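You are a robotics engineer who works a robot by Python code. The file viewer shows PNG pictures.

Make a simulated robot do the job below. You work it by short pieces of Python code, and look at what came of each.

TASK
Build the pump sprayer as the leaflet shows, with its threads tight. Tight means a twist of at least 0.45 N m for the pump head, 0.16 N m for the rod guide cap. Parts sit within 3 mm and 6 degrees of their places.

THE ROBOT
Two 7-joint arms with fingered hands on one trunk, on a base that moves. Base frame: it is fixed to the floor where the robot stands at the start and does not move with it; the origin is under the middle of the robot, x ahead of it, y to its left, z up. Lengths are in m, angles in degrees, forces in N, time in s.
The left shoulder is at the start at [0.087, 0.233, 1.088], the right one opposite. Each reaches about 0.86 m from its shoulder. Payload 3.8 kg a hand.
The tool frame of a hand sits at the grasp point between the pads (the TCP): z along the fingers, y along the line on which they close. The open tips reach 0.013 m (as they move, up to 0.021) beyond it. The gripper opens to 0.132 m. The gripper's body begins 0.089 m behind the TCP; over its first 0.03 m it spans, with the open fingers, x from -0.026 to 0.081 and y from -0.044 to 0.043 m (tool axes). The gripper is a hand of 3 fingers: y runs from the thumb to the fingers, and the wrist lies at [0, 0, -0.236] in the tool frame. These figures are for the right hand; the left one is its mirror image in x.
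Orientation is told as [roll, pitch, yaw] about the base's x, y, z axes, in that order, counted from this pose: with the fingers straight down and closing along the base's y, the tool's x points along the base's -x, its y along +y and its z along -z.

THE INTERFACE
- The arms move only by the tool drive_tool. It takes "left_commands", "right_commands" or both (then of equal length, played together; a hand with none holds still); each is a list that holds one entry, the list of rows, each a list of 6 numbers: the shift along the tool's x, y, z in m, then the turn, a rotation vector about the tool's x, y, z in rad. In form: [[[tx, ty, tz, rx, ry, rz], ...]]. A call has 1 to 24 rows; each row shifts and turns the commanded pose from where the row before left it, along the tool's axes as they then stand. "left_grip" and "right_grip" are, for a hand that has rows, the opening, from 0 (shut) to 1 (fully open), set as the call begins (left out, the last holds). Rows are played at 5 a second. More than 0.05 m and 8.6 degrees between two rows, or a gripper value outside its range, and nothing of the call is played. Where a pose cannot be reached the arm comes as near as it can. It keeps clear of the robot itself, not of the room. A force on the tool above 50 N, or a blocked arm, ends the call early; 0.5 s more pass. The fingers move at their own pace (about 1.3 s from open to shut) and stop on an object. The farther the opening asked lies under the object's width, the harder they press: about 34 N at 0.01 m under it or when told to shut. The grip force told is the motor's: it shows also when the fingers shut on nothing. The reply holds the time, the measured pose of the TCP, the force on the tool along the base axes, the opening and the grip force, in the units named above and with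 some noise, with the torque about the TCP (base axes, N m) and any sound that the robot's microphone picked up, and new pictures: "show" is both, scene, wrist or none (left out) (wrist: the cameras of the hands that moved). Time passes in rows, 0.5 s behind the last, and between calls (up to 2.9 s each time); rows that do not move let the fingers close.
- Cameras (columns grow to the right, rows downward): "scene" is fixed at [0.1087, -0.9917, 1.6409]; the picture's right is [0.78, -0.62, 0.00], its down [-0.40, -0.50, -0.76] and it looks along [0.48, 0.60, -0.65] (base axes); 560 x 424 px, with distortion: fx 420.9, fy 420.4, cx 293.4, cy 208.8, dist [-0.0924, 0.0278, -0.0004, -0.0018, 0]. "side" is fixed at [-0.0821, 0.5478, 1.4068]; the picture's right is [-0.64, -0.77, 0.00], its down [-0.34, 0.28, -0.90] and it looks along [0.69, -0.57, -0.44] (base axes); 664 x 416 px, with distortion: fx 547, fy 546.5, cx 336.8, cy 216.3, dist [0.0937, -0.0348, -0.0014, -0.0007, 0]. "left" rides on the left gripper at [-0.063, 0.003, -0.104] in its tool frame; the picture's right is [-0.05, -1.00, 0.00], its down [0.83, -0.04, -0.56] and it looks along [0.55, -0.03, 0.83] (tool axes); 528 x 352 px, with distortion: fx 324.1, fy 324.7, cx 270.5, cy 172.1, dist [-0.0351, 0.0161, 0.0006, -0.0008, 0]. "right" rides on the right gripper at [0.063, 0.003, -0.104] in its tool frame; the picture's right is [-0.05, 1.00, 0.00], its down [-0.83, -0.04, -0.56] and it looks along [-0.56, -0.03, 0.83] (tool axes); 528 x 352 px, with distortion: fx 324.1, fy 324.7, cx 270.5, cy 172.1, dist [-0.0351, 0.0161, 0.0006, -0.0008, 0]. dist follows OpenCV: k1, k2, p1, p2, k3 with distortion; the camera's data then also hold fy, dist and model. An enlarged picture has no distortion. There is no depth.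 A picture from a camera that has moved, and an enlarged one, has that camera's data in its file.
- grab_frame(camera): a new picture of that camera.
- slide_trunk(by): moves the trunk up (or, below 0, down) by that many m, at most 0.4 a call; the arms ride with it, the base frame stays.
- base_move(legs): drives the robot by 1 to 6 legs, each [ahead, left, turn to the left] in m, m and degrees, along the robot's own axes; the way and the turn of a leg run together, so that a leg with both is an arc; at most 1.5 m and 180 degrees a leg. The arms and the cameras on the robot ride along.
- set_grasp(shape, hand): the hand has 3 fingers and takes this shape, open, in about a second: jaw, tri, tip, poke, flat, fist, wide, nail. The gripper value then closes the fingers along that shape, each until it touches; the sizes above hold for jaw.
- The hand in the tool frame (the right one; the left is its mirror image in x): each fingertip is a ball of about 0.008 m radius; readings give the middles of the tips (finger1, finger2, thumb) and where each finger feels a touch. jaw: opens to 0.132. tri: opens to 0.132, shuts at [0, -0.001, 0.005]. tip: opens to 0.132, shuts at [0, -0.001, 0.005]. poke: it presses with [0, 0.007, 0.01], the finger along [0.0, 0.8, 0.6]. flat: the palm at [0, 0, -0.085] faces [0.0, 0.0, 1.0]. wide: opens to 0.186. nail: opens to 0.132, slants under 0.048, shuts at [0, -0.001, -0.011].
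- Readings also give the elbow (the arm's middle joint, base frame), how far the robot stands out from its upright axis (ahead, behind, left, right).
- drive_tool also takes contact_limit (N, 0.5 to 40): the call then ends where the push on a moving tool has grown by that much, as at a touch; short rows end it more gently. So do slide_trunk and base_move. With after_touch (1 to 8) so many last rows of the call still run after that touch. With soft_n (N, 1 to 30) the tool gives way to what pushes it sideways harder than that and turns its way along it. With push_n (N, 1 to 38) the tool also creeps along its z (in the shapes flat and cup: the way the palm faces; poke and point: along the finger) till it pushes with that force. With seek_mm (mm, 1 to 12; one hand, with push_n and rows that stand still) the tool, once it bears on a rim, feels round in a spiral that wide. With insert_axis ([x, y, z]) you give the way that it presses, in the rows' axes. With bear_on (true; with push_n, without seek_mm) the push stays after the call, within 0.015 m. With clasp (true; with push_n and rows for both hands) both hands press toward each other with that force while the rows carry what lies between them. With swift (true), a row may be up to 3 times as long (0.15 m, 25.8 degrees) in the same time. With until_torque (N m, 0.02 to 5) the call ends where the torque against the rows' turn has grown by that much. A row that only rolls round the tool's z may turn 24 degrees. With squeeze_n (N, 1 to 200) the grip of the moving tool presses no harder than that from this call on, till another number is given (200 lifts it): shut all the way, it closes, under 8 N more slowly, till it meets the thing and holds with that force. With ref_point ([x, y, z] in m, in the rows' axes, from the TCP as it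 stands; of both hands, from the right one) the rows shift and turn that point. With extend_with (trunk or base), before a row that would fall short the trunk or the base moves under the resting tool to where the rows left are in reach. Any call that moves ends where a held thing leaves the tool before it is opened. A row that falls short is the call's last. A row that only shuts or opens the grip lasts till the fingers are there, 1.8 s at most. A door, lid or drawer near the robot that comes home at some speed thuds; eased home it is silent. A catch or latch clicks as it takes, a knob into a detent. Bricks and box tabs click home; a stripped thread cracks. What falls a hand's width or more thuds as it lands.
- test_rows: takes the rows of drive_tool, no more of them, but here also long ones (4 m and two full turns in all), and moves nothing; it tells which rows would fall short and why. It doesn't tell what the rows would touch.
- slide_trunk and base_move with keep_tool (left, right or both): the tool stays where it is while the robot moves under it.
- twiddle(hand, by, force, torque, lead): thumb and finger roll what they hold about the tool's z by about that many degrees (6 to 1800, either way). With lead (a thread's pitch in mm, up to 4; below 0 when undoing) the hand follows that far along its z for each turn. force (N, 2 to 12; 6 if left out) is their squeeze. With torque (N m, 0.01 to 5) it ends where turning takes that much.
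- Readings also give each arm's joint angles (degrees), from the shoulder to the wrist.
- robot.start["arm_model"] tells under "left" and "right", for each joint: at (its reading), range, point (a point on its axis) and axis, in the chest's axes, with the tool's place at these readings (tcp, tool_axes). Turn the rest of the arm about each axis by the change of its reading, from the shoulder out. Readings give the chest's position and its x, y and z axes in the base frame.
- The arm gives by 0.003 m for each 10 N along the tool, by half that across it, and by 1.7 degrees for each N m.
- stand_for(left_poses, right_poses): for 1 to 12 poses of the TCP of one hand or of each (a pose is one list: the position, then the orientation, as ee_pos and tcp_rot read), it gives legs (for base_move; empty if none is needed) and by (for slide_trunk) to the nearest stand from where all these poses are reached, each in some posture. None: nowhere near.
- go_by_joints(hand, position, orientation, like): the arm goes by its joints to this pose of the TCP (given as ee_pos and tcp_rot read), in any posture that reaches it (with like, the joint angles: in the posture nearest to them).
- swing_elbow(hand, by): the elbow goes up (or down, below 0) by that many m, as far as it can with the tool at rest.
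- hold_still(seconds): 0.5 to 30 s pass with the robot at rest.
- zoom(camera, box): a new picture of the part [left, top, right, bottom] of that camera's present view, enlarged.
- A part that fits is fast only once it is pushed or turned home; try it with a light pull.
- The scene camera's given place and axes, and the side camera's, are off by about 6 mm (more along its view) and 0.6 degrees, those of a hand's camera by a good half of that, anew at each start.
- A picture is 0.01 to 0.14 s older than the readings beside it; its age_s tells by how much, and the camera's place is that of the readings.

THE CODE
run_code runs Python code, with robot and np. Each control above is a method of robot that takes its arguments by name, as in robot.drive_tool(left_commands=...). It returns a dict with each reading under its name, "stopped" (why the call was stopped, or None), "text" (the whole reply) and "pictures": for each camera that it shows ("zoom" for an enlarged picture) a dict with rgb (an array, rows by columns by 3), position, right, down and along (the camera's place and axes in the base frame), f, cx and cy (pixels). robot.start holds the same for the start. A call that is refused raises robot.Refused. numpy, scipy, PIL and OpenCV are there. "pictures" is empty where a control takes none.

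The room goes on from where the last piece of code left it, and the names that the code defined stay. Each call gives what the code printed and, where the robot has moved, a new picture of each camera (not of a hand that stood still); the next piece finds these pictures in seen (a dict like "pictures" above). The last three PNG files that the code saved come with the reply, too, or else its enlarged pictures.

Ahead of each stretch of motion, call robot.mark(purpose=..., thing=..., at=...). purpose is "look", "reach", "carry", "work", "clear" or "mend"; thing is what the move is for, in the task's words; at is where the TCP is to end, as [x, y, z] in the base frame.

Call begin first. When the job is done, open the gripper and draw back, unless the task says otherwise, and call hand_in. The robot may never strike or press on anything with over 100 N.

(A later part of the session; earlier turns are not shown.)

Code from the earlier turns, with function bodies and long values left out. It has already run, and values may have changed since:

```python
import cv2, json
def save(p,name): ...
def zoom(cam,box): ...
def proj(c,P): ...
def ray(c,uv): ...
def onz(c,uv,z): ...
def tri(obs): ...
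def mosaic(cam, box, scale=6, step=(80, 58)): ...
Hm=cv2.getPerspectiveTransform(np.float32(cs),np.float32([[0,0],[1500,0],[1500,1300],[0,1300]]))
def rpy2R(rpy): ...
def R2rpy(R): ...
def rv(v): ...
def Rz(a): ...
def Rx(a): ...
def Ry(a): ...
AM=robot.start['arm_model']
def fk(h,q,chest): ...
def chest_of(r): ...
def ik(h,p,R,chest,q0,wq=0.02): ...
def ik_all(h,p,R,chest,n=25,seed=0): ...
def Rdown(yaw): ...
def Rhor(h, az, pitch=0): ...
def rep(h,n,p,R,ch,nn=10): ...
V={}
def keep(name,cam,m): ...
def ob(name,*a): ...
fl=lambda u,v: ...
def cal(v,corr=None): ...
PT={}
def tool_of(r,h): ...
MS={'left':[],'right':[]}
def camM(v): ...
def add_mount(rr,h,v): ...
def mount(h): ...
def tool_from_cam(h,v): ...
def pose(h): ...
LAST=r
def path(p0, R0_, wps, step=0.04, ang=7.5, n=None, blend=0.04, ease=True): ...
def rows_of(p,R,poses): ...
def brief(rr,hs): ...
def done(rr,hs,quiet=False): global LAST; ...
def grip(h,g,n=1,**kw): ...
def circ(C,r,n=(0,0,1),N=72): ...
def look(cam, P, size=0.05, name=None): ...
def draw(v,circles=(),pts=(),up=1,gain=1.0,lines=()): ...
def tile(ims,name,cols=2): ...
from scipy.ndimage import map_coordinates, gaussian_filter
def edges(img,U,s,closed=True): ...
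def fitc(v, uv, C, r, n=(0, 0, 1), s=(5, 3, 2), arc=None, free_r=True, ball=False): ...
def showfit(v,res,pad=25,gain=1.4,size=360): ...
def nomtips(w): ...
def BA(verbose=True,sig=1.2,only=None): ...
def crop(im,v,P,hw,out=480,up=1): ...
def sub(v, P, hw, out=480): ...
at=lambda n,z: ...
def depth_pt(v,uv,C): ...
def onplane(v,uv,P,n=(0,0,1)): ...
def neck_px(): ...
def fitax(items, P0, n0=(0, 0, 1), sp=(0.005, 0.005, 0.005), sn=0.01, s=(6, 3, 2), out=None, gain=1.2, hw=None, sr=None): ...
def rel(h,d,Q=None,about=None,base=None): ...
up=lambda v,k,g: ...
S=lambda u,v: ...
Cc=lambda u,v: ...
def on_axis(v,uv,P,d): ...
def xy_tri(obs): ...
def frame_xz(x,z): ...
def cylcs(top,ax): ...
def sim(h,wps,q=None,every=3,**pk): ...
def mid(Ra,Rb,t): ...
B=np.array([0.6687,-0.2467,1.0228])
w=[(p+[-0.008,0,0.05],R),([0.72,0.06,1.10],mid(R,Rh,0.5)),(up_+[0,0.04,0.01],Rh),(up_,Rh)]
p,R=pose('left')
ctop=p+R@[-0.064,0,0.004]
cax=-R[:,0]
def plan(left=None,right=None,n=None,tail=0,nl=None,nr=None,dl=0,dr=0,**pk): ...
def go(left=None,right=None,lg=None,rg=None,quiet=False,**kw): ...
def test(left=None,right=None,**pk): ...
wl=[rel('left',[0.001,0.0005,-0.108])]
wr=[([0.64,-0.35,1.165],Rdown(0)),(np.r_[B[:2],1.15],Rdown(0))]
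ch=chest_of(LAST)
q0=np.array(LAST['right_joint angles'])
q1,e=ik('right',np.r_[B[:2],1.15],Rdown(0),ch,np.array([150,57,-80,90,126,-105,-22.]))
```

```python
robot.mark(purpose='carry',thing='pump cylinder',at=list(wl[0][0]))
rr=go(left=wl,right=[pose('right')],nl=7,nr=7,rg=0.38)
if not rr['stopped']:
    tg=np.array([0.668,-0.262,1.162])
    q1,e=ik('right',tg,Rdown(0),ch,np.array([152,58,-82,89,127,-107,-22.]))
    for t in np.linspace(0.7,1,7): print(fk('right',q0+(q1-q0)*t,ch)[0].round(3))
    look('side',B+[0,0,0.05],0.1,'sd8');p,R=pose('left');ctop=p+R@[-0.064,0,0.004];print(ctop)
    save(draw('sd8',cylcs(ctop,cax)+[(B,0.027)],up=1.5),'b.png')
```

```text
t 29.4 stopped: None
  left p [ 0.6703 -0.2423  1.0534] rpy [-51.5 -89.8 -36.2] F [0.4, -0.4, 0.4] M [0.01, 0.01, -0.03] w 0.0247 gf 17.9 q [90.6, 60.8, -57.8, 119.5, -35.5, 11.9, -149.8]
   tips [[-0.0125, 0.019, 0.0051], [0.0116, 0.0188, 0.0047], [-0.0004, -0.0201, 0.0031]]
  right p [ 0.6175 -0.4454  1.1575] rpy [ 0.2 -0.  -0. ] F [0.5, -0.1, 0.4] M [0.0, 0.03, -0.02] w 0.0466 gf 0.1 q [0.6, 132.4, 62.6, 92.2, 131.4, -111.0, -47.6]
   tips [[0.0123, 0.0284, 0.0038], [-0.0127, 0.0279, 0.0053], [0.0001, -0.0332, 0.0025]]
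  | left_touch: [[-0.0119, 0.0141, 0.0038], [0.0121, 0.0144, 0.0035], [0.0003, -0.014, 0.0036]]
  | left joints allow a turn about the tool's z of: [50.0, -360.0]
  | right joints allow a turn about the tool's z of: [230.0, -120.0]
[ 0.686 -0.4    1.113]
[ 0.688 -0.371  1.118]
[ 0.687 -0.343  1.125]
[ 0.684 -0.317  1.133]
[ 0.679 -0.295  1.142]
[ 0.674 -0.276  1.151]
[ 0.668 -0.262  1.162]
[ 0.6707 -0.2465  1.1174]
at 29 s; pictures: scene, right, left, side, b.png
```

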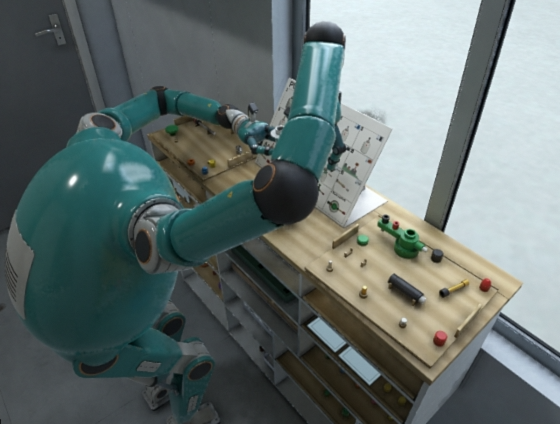

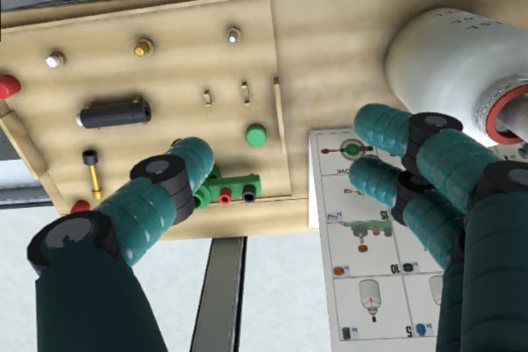

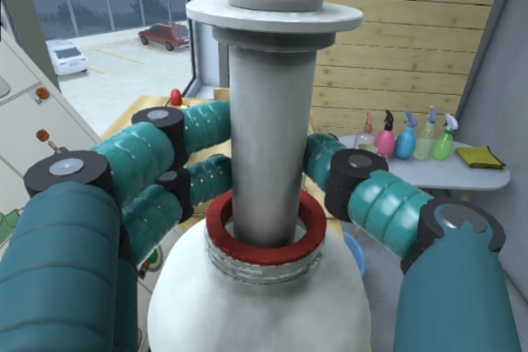

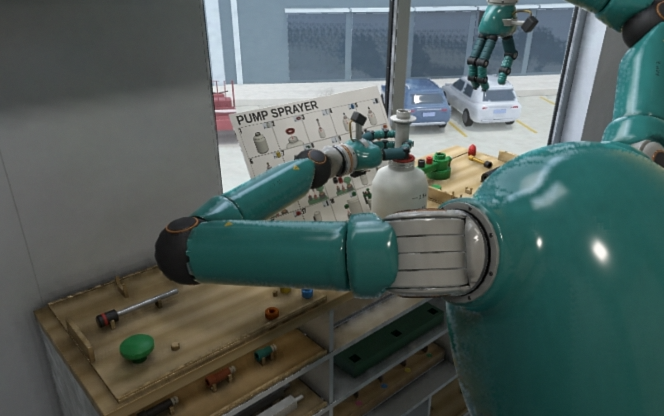

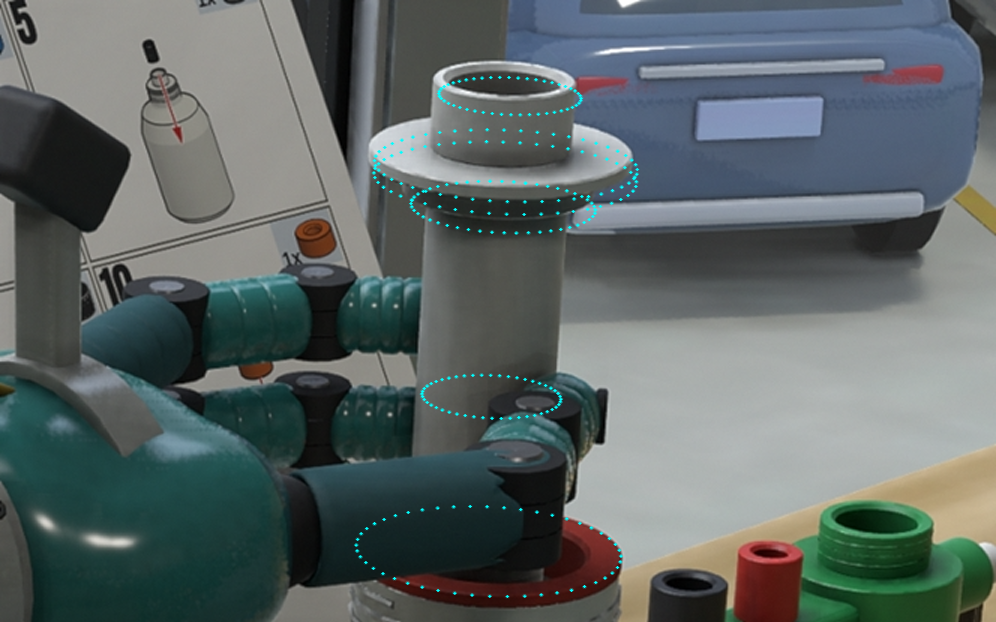

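```python
def stamp(m):
    m['tool']={h:pose(h) for h in ('left','right')};return m
stamp(V['sd8'])
keep('R2','right',mosaic('right',[0,0,528,260],scale=3));stamp(V['R2'])
keep('L8','left',mosaic('left',[100,0,450,352],scale=3));stamp(V['L8'])
tg=np.array([0.668,-0.27,1.168])
q1,e=ik('right',tg,Rdown(0),ch,np.array([154,58,-85,89,128,-107,-23.]));print(q1,e)
robot.mark(purpose='reach',thing='pump cylinder',at=[0.67,-0.247,1.121])
rr=done(robot.go_by_joints(hand='right',position=list(tg),orientation=[0,0,0],like=[float(x) for x in q1]),['right'])
```

```text
[ 154.9558   61.5769  -84.1449   87.369   127.9479 -108.7094  -25.3431] 4.247596308929396e-06
Traceback (most recent call last):
  File "code39", line 10, in <module>
    rr=done(robot.go_by_joints(hand='right',position=list(tg),orientation=[0,0,0],like=[float(x) for x in q1]),['right'])
            ~~~~~~~~~~~~~~~~~~^^^^^^^^^^^^^^^^^^^^^^^^^^^^^^^^^^^^^^^^^^^^^^^^^^^^^^^^^^^^^^^^^^^^^^^^^^^^^^^^
Refused: it found no way there; nothing moved
at 29 s; pictures: scene, side, 386_zoom.png, 387_zoom.png, 388_zoom.png
```

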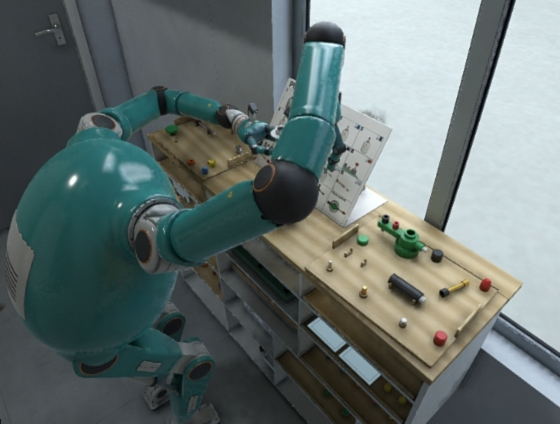

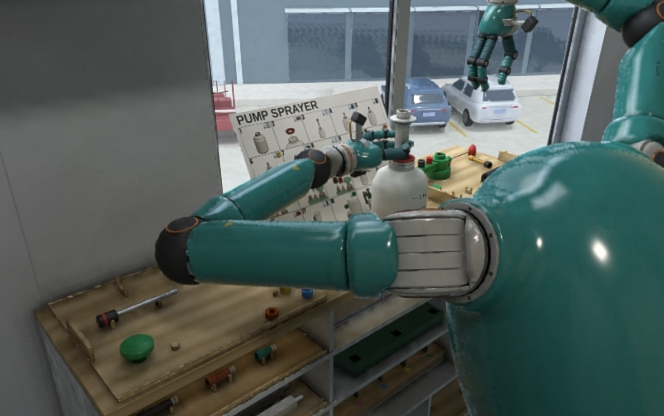

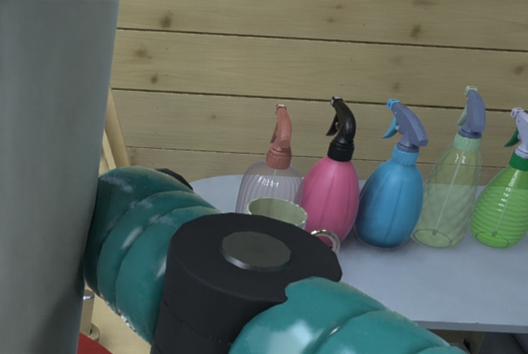

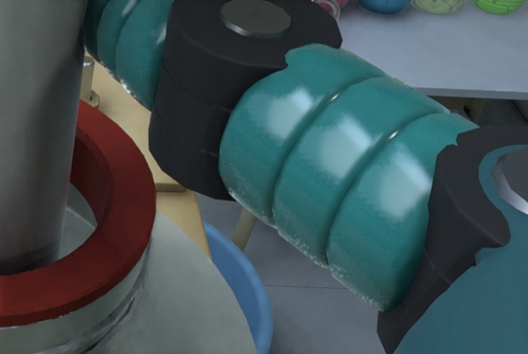

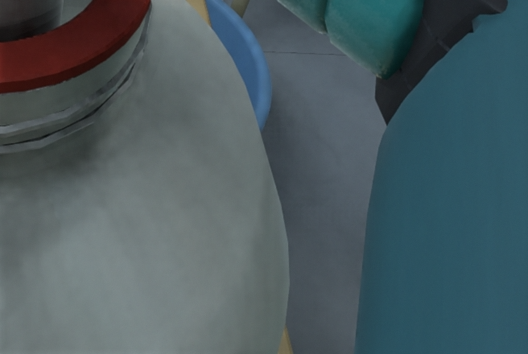

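```python
q0=np.array(LAST['right_joint angles']);p0=fk('right',q0,ch)[0]
def jpath(h,qa,qb,n=21): return np.array([fk(h,qa+(qb-qa)*t,ch)[0] for t in np.linspace(0,1,n)])
for tg in ([0.668,-0.27,1.155],[0.668,-0.30,1.15],[0.668,-0.33,1.14],[0.668,-0.33,1.16],[0.66,-0.36,1.16]):
    for j3 in (-65,-75,-85):
        q1,e=ik('right',np.array(tg),Rdown(0),ch,np.array([140-(j3+65)*0.7,60,j3,89,122,-112,-20.]))
        J=jpath('right',q0,q1);print(tg,q1.round(0),round(e,2),'sink',(min(p0[2],tg[2])-J[:,2].min()).round(3),'miny',J[:,1].min().round(2))
```

```text
[0.668, -0.27, 1.155] [ 144.   61.  -69.   90.  122. -114.  -19.] 0.0 sink 0.053 miny -0.55
[0.668, -0.27, 1.155] [ 147.   61.  -74.   90.  124. -112.  -21.] 0.0 sink 0.053 miny -0.55
[0.668, -0.27, 1.155] [ 152.   62.  -82.   90.  127. -108.  -24.] 0.0 sink 0.052 miny -0.54
[0.668, -0.3, 1.15] [ 143.   65.  -70.   92.  122. -114.  -22.] 0.0 sink 0.048 miny -0.55
[0.668, -0.3, 1.15] [ 146.   66.  -74.   92.  123. -112.  -23.] 0.0 sink 0.048 miny -0.55
[0.668, -0.3, 1.15] [ 151.   67.  -82.   92.  126. -109.  -26.] 0.0 sink 0.048 miny -0.54
[0.668, -0.33, 1.14] [ 141.   70.  -69.   95.  121. -114.  -25.] 0.0 sink 0.04 miny -0.55
[0.668, -0.33, 1.14] [ 144.   71.  -74.   95.  123. -112.  -26.] 0.0 sink 0.04 miny -0.55
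[0.668, -0.33, 1.14] [ 150.   72.  -82.   95.  125. -109.  -28.] 0.0 sink 0.041 miny -0.54
[0.668, -0.33, 1.16] [ 147.   70.  -75.   92.  124. -114.  -27.] 0.0 sink 0.047 miny -0.55
[0.668, -0.33, 1.16] [ 147.   70.  -75.   92.  124. -114.  -27.] 0.0 sink 0.047 miny -0.55
[0.668, -0.33, 1.16] [ 152.   70.  -82.   92.  126. -111.  -29.] 0.0 sink 0.048 miny -0.55
[0.66, -0.36, 1.16] [ 149.   75.  -78.   94.  125. -114.  -30.] 0.0 sink 0.044 miny -0.55
[0.66, -0.36, 1.16] [ 149.   75.  -78.   94.  125. -114.  -30.] 0.0 sink 0.044 miny -0.55
[0.66, -0.36, 1.16] [ 152.   75.  -82.   94.  126. -113.  -31.] 0.0 sink 0.044 miny -0.55
at 29 s; pictures: none, as the robot has not moved
```

```python
tg=np.array([0.668,-0.335,1.148])
q1,e=ik('right',tg,Rdown(0),ch,np.array([150,72,-82,94,125,-110,-28.]));print(q1,e)
rr=done(robot.go_by_joints(hand='right',position=[float(x) for x in tg],orientation=[0,0,0],like=[float(x) for x in q1]),['right'])
```

```text
[ 150.3334   71.7817  -81.5535   94.1061  124.9658 -110.2086  -29.1215] 1.1843031803901895e-06
Traceback (most recent call last):
  File "code41", line 4, in <module>
    rr=done(robot.go_by_joints(hand='right',position=[float(x) for x in tg],orientation=[0,0,0],like=[float(x) for x in q1]),['right'])
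            ~~~~~~~~~~~~~~~~~~^^^^^^^^^^^^^^^^^^^^^^^^^^^^^^^^^^^^^^^^^^^^^^^^^^^^^^^^^^^^^^^^^^^^^^^^^^^^^^^^^^^^^^^^^^^^^^
Refused: it found no way there; nothing moved
at 29 s; pictures: scene, side
```

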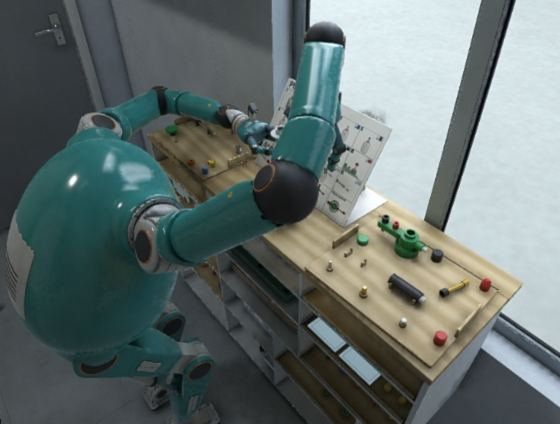

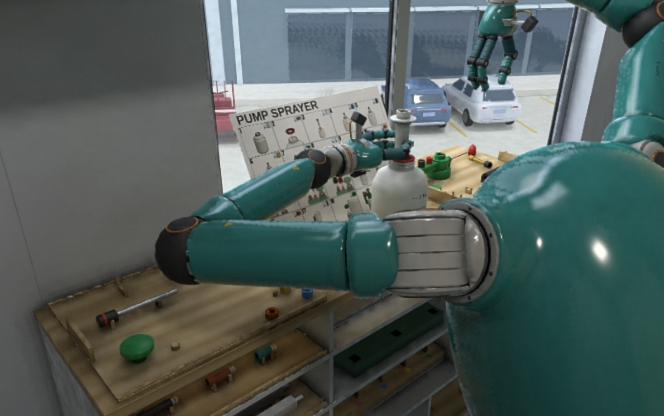

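```python
for z in (1.14,1.121,1.04):
    print(z);t=test(right=[([0.645,-0.34,1.148],Rdown(0)),([0.67,-0.247,1.14],Rdown(0)),([0.67,-0.247,z-0.001],Rdown(0))])
for tilt in (5,10):
    Rt=Rx(tilt)@Rdown(0);print(tilt,Rt[:,2])
    t=test(right=[([0.645,-0.34,1.148],Rt),([0.67,-0.247,1.14],Rt),([0.67,-0.247,1.04],Rt)])
q=q0.copy()
for z in (1.14,1.12,1.04):
    for qs in ([-30,140,100,90,130,-105,-20],[-60,140,130,90,130,-105,-20]):
        q1,e=ik('right',np.array([0.67,-0.247,z]),Rdown(0),ch,np.array(qs,float));print(z,q1.round(0),round(e,1),fk('right',q1,ch)[2][3].round(2))
```

```text
1.14
7 rows; right hand would fall short: row 4, 5, 6, 7 (row 4: joint 2 at its end (1 is at the shoulder); short by 0.004 m and 0.0 degrees; another posture of the arm reaches the last pose; with extend_with the robot looks for a place from which the rows are in reach)
right fingertips at the last pose, as now bent (base frame): [[0.658, -0.221, 1.135], [0.682, -0.221, 1.135], [0.67, -0.281, 1.137]]
1.121
7 rows; right hand would fall short: row 4, 5, 6 (row 4: joint 2 at its end (1 is at the shoulder); short by 0.015 m and 0.0 degrees; another posture of the arm reaches the last pose; with extend_with the robot looks for a place from which the rows are in reach)
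right fingertips at the last pose, as now bent (base frame): [[0.658, -0.221, 1.117], [0.682, -0.221, 1.117], [0.67, -0.281, 1.118]]
1.04
9 rows; right hand would fall short: row 4, 5, 6 (row 4: joint 2 at its end (1 is at the shoulder); short by 0.017 m and 0.0 degrees; another posture of the arm reaches the last pose; with extend_with the robot looks for a place from which the rows are in reach)
right fingertips at the last pose, as now bent (base frame): [[0.658, -0.221, 1.035], [0.682, -0.221, 1.035], [0.67, -0.281, 1.037]]
5 [ 0.      0.0872 -0.9962]
9 rows; right hand would fall short: row 5, 6 (row 5: joint 2 at its end (1 is at the shoulder); short by 0.037 m and 0.0 degrees; another posture of the arm reaches the last pose; with extend_with the robot looks for a place from which the rows are in reach)
right fingertips at the last pose, as now bent (base frame): [[0.658, -0.221, 1.039], [0.682, -0.221, 1.039], [0.67, -0.28, 1.035]]
10 [ 0.      0.1736 -0.9848]
9 rows; right hand would fall short: row 5, 6 (row 5: joint 2 at its end (1 is at the shoulder); short by 0.018 m and 0.0 degrees; another posture of the arm reaches the last pose; with extend_with the robot looks for a place from which the rows are in reach)
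right fingertips at the last pose, as now bent (base frame): [[0.658, -0.221, 1.041], [0.682, -0.221, 1.041], [0.67, -0.28, 1.032]]
1.14 [-23. 146.  90.  95. 129. -97. -28.] 63.4 [ 0.48 -0.55  1.26]
1.14 [-23. 146.  90.  95. 129. -97. -28.] 63.4 [ 0.48 -0.55  1.26]
1.12 [-25. 146.  90.  97. 127. -96. -27.] 58.7 [ 0.48 -0.55  1.26]
1.12 [-25. 146.  90.  97. 127. -96. -27.] 58.7 [ 0.48 -0.55  1.26]
1.04 [-33. 146.  90. 104. 122. -88. -24.] 46.2 [ 0.5  -0.56  1.23]
1.04 [-33. 146.  90. 104. 122. -88. -24.] 46.2 [ 0.5  -0.56  1.23]
at 29 s; pictures: scene, side
```

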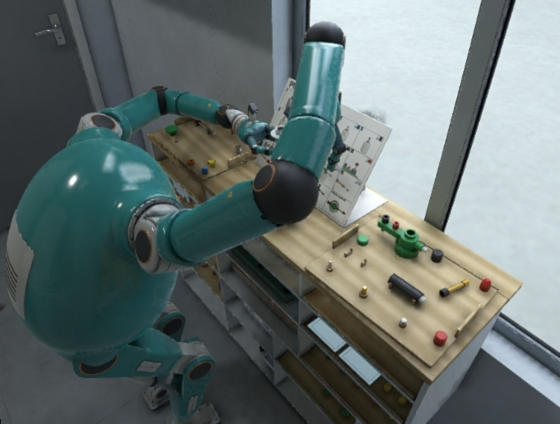

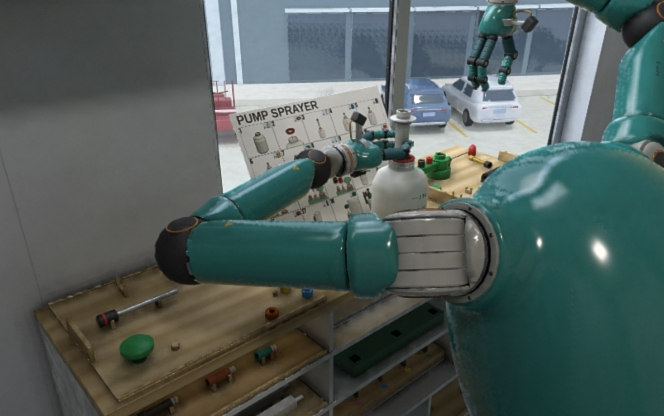

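```python
q1,e=ik('right',np.array([0.668,-0.30,1.15]),Rdown(0),ch,np.array([150,67,-80,92,125,-109,-26.]))
ok=False
for t in (0.8,0.72,0.65):
    qm=q0+(q1-q0)*t;tp,tR,P,A=fk('right',qm,ch);print(t,qm.round(0),tp,R2rpy(tR))
    try:
        rr=done(robot.go_by_joints(hand='right',position=[float(x) for x in tp],orientation=[float(x) for x in R2rpy(tR)],like=[float(x) for x in qm]),['right']);ok=True;break
    except robot.Refused as ex: print(ex)
```

```text
0.8 [ 120.   80.  -52.   92.  127. -110.  -30.] [ 0.6795 -0.3731  1.1157] [18.6415  7.1546 -2.789 ]
t 33.9 stopped: None
  right p [ 0.6792 -0.3724  1.1148] rpy [18.7  7.2 -3. ] F [0.5, -1.2, -0.7] M [0.02, 0.01, 0.02] w 0.049 gf 0.1 q [116.4, 78.8, -47.3, 92.6, 125.1, -110.8, -29.0]
   tips [[0.0127, 0.0325, 0.0059], [-0.012, 0.033, 0.005], [-0.0004, -0.0346, 0.0036]]
  | left_touch: [[-0.0121, 0.0128, 0.0038], [0.0115, 0.0132, 0.0044], [0.0006, -0.0138, 0.0034]]
at 34 s; pictures: scene, right, side
```

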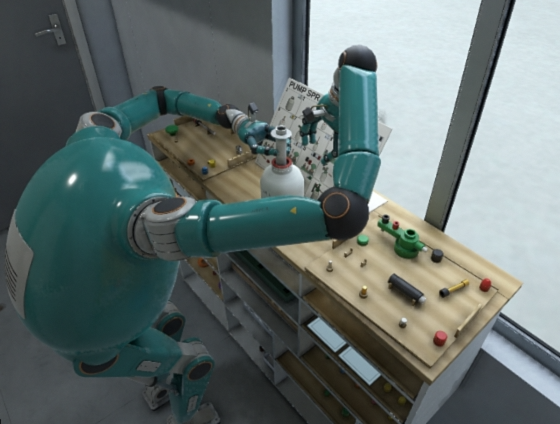

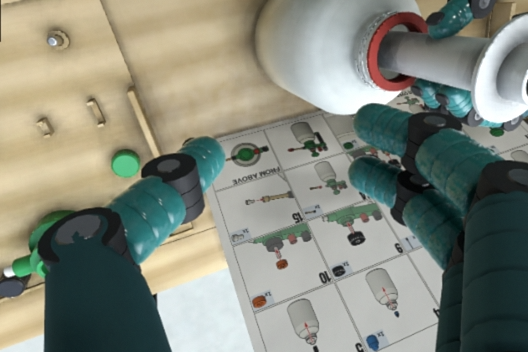

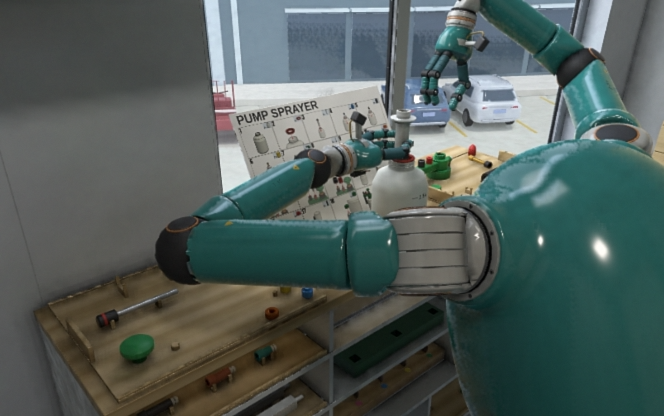

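```python
stamp(keep('R3','right',mosaic('right',[0,0,528,352],scale=3)))
stamp(keep('sc3','scene',mosaic('scene',[250,95,345,190],scale=6)))
stamp(keep('sd9','side',mosaic('side',[365,60,480,185],scale=6)))
# leaflet plane
A_,B_=PT['leafBL'],PT['leafBR'];ex=(B_-A_)/np.linalg.norm(B_-A_)
best=None
def rect(v,org,ex,ey,res=0.0004,W=1060,H=800):
    g=np.stack(np.meshgrid(np.arange(W),np.arange(H)),-1).reshape(-1,2)
    P=org+np.outer(g[:,0]*res,ex)+np.outer((H-g[:,1])*res,ey)
    c=cal(v);U=proj(c,P);bad=((P-c['position'])@c['along'])<0.02;U[bad]=-10;U=U.reshape(H,W,2).astype(np.float32)
    return cv2.remap(V[v]['rgb'],U[...,0],U[...,1],cv2.INTER_CUBIC),U
Ptop,e=tri([(cal('R1'),(1041,1041)),(cal('mL'),cv2.perspectiveTransform(np.float32([[[1461,133]]]),np.linalg.inv(Hm))[0,0])]);print(Ptop,e)
ey=Ptop-B_;ey-=ex*(ey@ex);ey/=np.linalg.norm(ey);print(ex,ey)
LV=['mL','side1','mR','R1','R2','R3','L7','L8']
RC={v:rect(v,A_,ex,ey) for v in LV}
tile([cv2.resize(RC[v][0],None,fx=0.4,fy=0.4,interpolation=cv2.INTER_AREA) for v in LV],'a.png',4)
save(V['R3'],'b.png');tile([up('sc3',1.5,1.3),V['sd9']['rgb']],'c.png')
```

```text
[ 0.8991 -0.3886  1.079 ] [0.0001 0.0001]
[ 0.0189 -0.9998  0.0078] [0.5028 0.0163 0.8643]
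at 34 s; pictures: a.png, b.png, c.png
```

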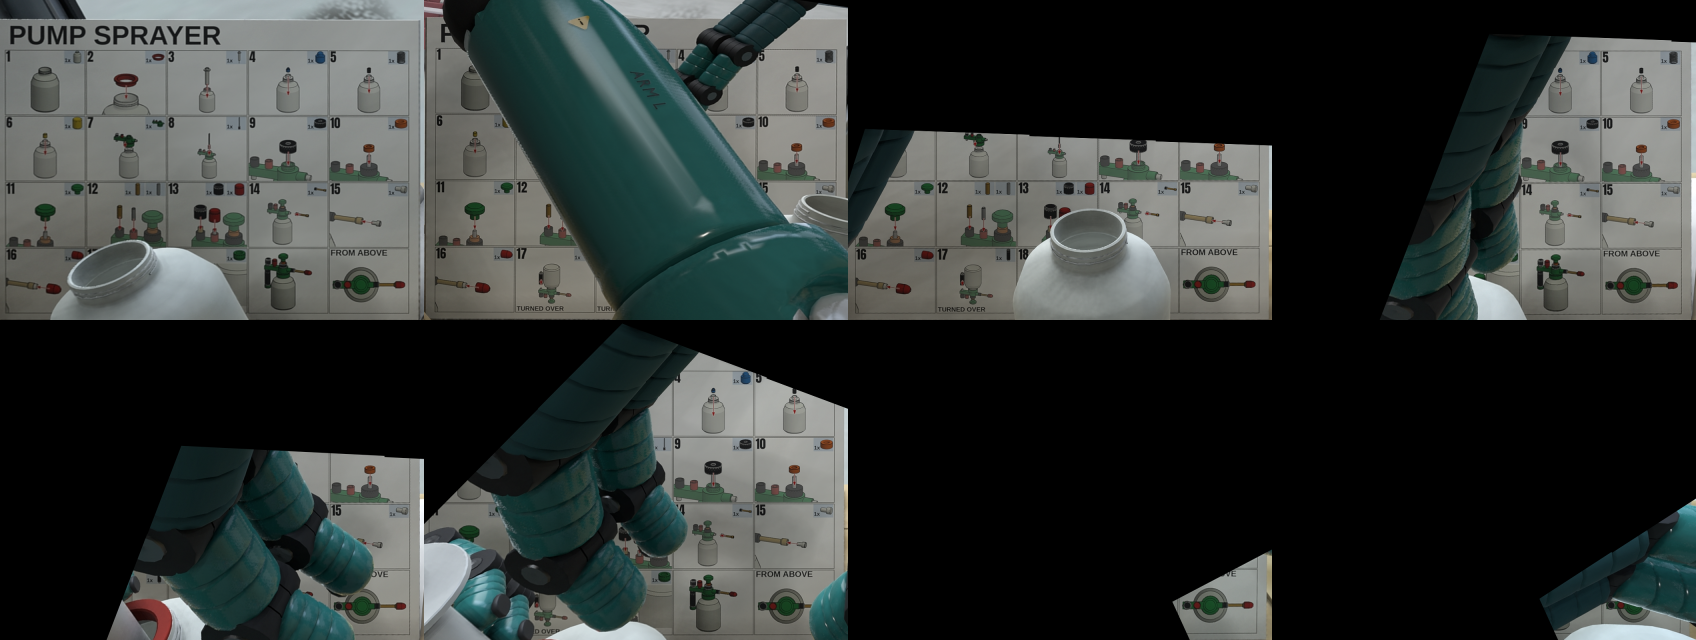

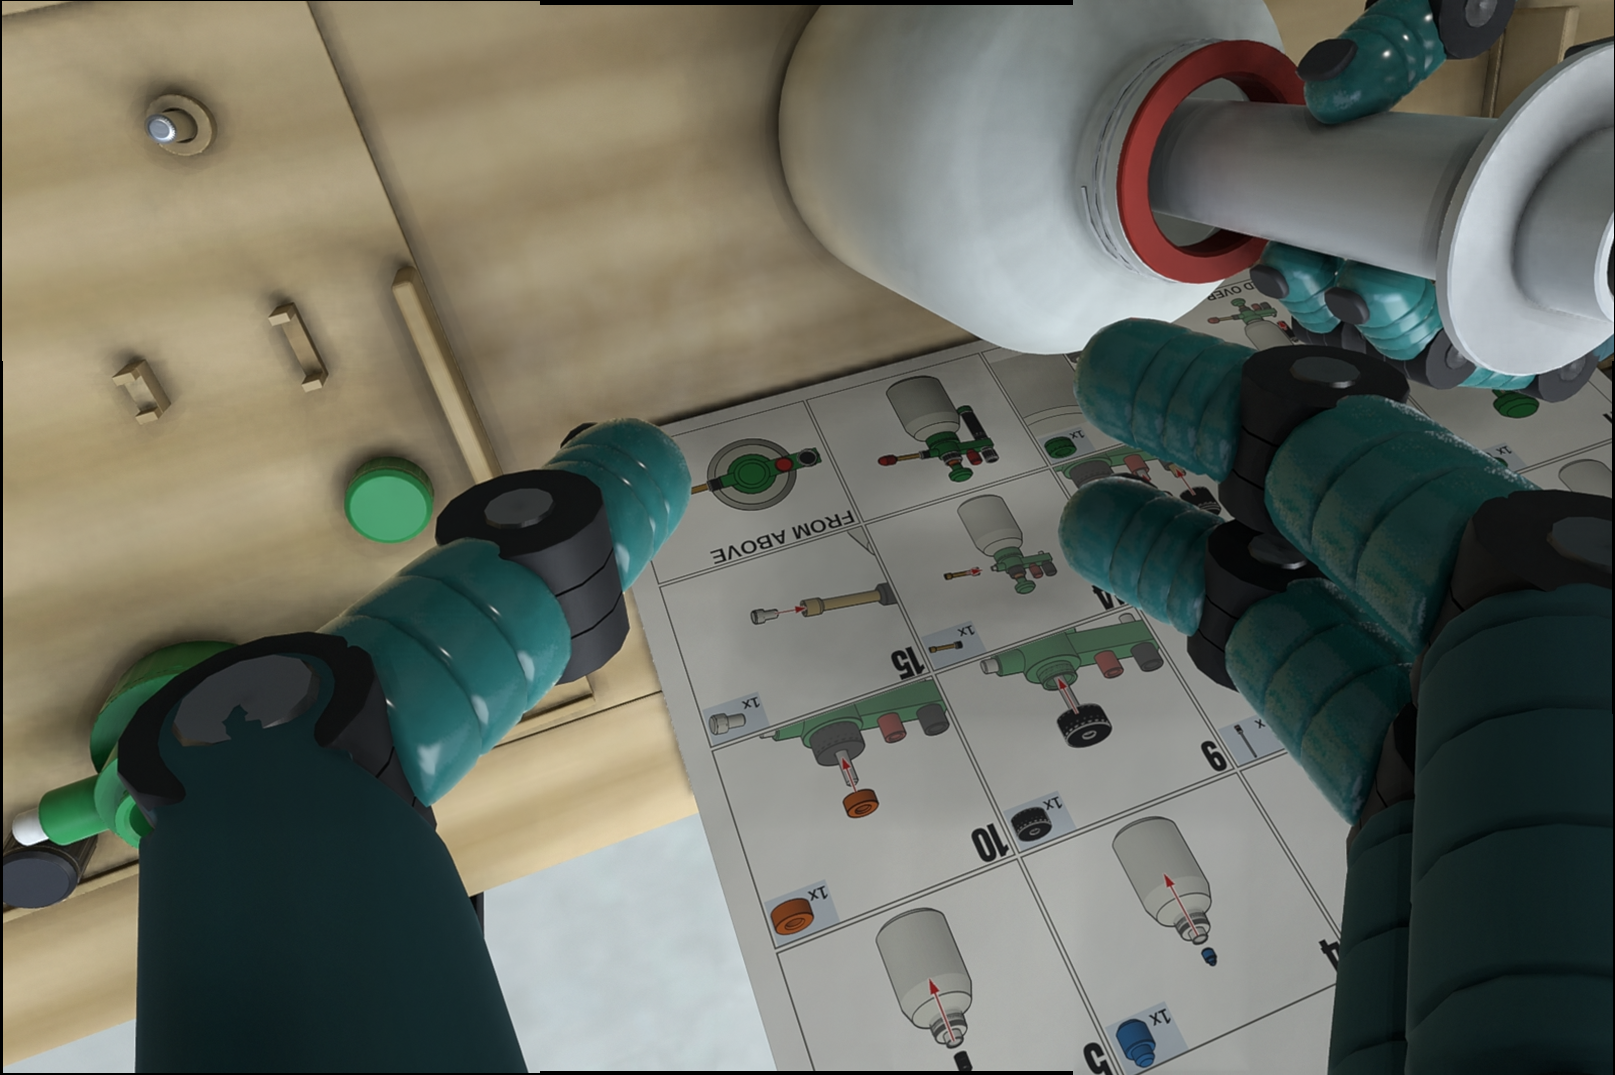

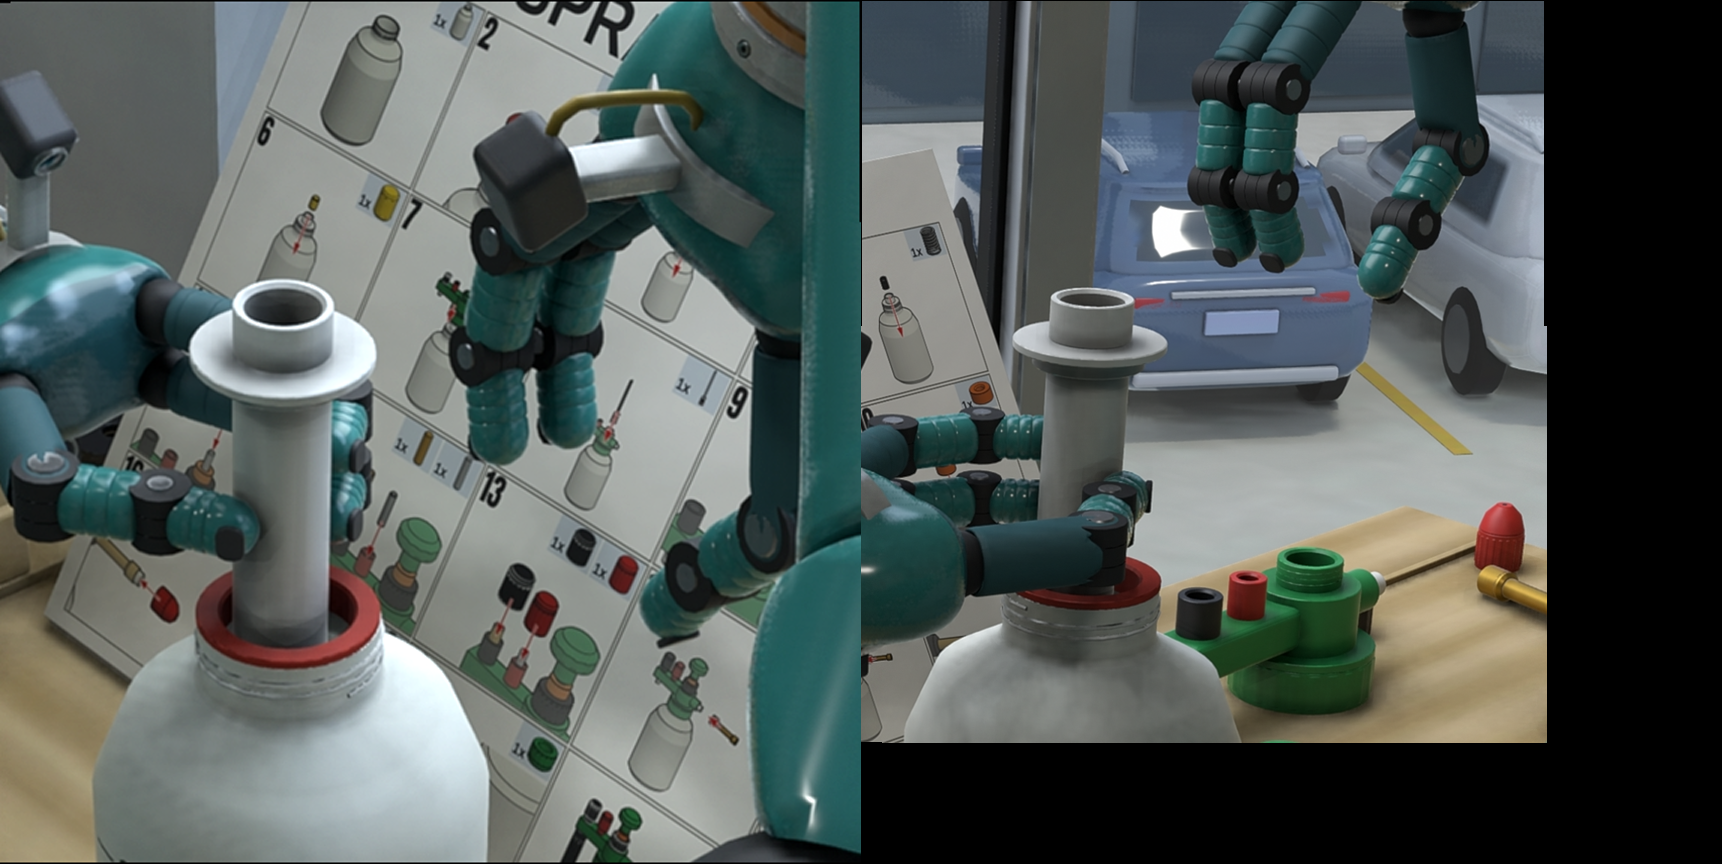

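```python
MOUNT={h:mount(h) for h in ('left','right')};print(MOUNT,len(MS['left']),len(MS['right']))
mount=lambda h:MOUNT[h]
gray=lambda im:cv2.GaussianBlur(cv2.cvtColor(im,cv2.COLOR_RGB2GRAY).astype(np.float32),(0,0),1.5)
REF=gray(RC['mL'][0]);LPL=(A_.copy(),ex.copy(),ey.copy())
feats=[(int(20+c*203+dx),int(125+r_*166+dy)) for r_ in range(4) for c in range(5) for dx,dy in [(170,25),(100,95)] if not (r_==3 and c in (1,)) and not (r_==3 and c==2 and dx==100)]
def leafmatch(v,thr=0.93):
    im,U=rect(v,*LPL);G=gray(im);k=0
    for i,(x,y) in enumerate(feats):
        h=30;s=14
        if x-h-s<0 or y+h+s>=G.shape[0] or x+h+s>=G.shape[1]: continue
        m=cv2.matchTemplate(G[y-h-s:y+h+s+1,x-h-s:x+h+s+1],REF[y-h:y+h+1,x-h:x+h+1],cv2.TM_CCOEFF_NORMED)
        j,l=np.unravel_index(m.argmax(),m.shape)
        if m.max()<thr or j in(0,2*s) or l in (0,2*s): continue
        sx=0.5*(m[j,l-1]-m[j,l+1])/(m[j,l-1]-2*m[j,l]+m[j,l+1]);sy=0.5*(m[j-1,l]-m[j+1,l])/(m[j-1,l]-2*m[j,l]+m[j+1,l])
        xx,yy=x+l-s+sx,y+j-s+sy
        ob('lf%d'%i,v,[map_coordinates(U[...,q],[[yy],[xx]],order=1)[0] for q in (0,1)]);k+=1
    print(v,k,'leaflet points')
for v in LV+['side0','sc3','sd9']: leafmatch(v)
HP={}
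def hp(name,h,Pt,stop,sig=0.0004): HP[name]=(h,np.array(Pt,float),stop,sig)
sL2=tool_from_cam('left',V['L2']);sR1=tool_from_cam('right',V['R1'])
for i in range(3):
    hp('Lt%d'%i,'left',nomtips(0.0766)[i],sL2);hp('Rt%d'%i,'right',nomtips(0.132)[i],sR1,0.0008)
sR3=tool_from_cam('right',V['R3']);T3=np.array([[0.0123,0.0327,0.0053],[-0.012,0.0329,0.005],[0,-0.0342,0.0038]]);W3=sR3[0]+T3@sR3[1].T
ims=[]
for nm,i,v,uv,arc,r_ in [('R3t0',0,'R3',(1137,380),(80,230),0.0076),('R3t1',1,'R3',(1113,533),(100,230),0.0076),('R3t2',2,'R3',(623,484),(-30,100),0.0086),
      ('R3t0',0,'sc3',(332,289),(200,360),0.0076),('R3t1',1,'sc3',(378,280),(220,360),0.0076),('R3t2',2,'sd9',(519,275),(100,240),0.0086)]:
    res=fitc(v,uv,W3[i],r_,arc=arc,ball=True,free_r=False,s=(4,2));ob(nm,v,res[0]);hp(nm,'right',T3[i],sR3);ims.append(showfit(v,res))
sL6=tool_from_cam('left',V['L6']);T6=np.array([[-0.0118,0.0325,0.0048],[0.012,0.0324,0.0048],[0.0003,-0.0328,0.0039]]);W6=sL6[0]+T6@sL6[1].T
for nm,i,v,uv,arc,r_ in [('L6t0',0,'L6',(254,364),(-40,100),0.0076),('L6t1',1,'L6',(273,521),(-40,70),0.0076),('L6t2',2,'L6',(766,474),(80,200),0.0086)]:
    res=fitc(v,uv,W6[i],r_,arc=arc,ball=True,free_r=False,s=(4,2));ob(nm,v,res[0]);hp(nm,'left',T6[i],sL6);ims.append(showfit(v,res))
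for nm,v,uv,P,r_,arc in [('ring2','R3',None,B,0.027,(90,280)),('ring2','sc3',None,B,0.027,[(150,390)]),('ring2','sd6',None,B,0.027,(0,180)),('ring2','L5',None,B,0.0268,(0,310)),('ring2','L8',None,B,0.027,(170,380)),
   ('greencap','R3',(388,508),PT['greencap'],0.014,None)]:
    res=fitc(v,uv,P,r_,arc=arc,s=(10,5,2) if v[0] in 'LR' else (3,2),free_r=nm!='ring2');ob(nm,v,res[0]);ims.append(showfit(v,res,gain=1.1));print(nm,v,res[:3])
tile(ims,'a.png',5)
ob('steelpin','R3',(160,129));ob('blackcap','R3',(40,878));ob('rodtip','L6',(1018,367))
```

```text
{'left': (array([-0.0637,  0.0037, -0.1031]), array([[-0.0512,  0.8306,  0.5545],
       [-0.9987, -0.0419, -0.0294],
       [-0.0012, -0.5553,  0.8316]])), 'right': (array([ 0.0637,  0.0037, -0.1031]), array([[-0.0512, -0.8306, -0.5545],
       [ 0.9987, -0.0419, -0.0294],
       [ 0.0012, -0.5553,  0.8316]]))} 14 14
mL 37 leaflet points
side1 6 leaflet points
mR 15 leaflet points
R1 16 leaflet points
R2 4 leaflet points
R3 14 leaflet points
L7 1 leaflet points
L8 0 leaflet points
side0 4 leaflet points
sc3 8 leaflet points
sd9 2 leaflet points
ring2 R3 (array([1218.2289,  166.0526]), np.float64(0.027), np.float64(0.4618908607772025))
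ring2 sc3 (array([191.6206, 406.2981]), np.float64(0.027), np.float64(0.5394897073610398))
ring2 sd6 (array([346.2991, 208.4889]), np.float64(0.027), np.float64(0.28204230057967605))
ring2 L5 (array([289.8727, 168.4501]), np.float64(0.0268), np.float64(0.4110131838059391))
ring2 L8 (array([512.437 , 647.6282]), np.float64(0.027), np.float64(1.298548571464782))
greencap R3 (array([388.3584, 510.215 ]), np.float64(0.013283302325987147), np.float64(0.3730593647511963))
at 34 s; pictures: a.png
```

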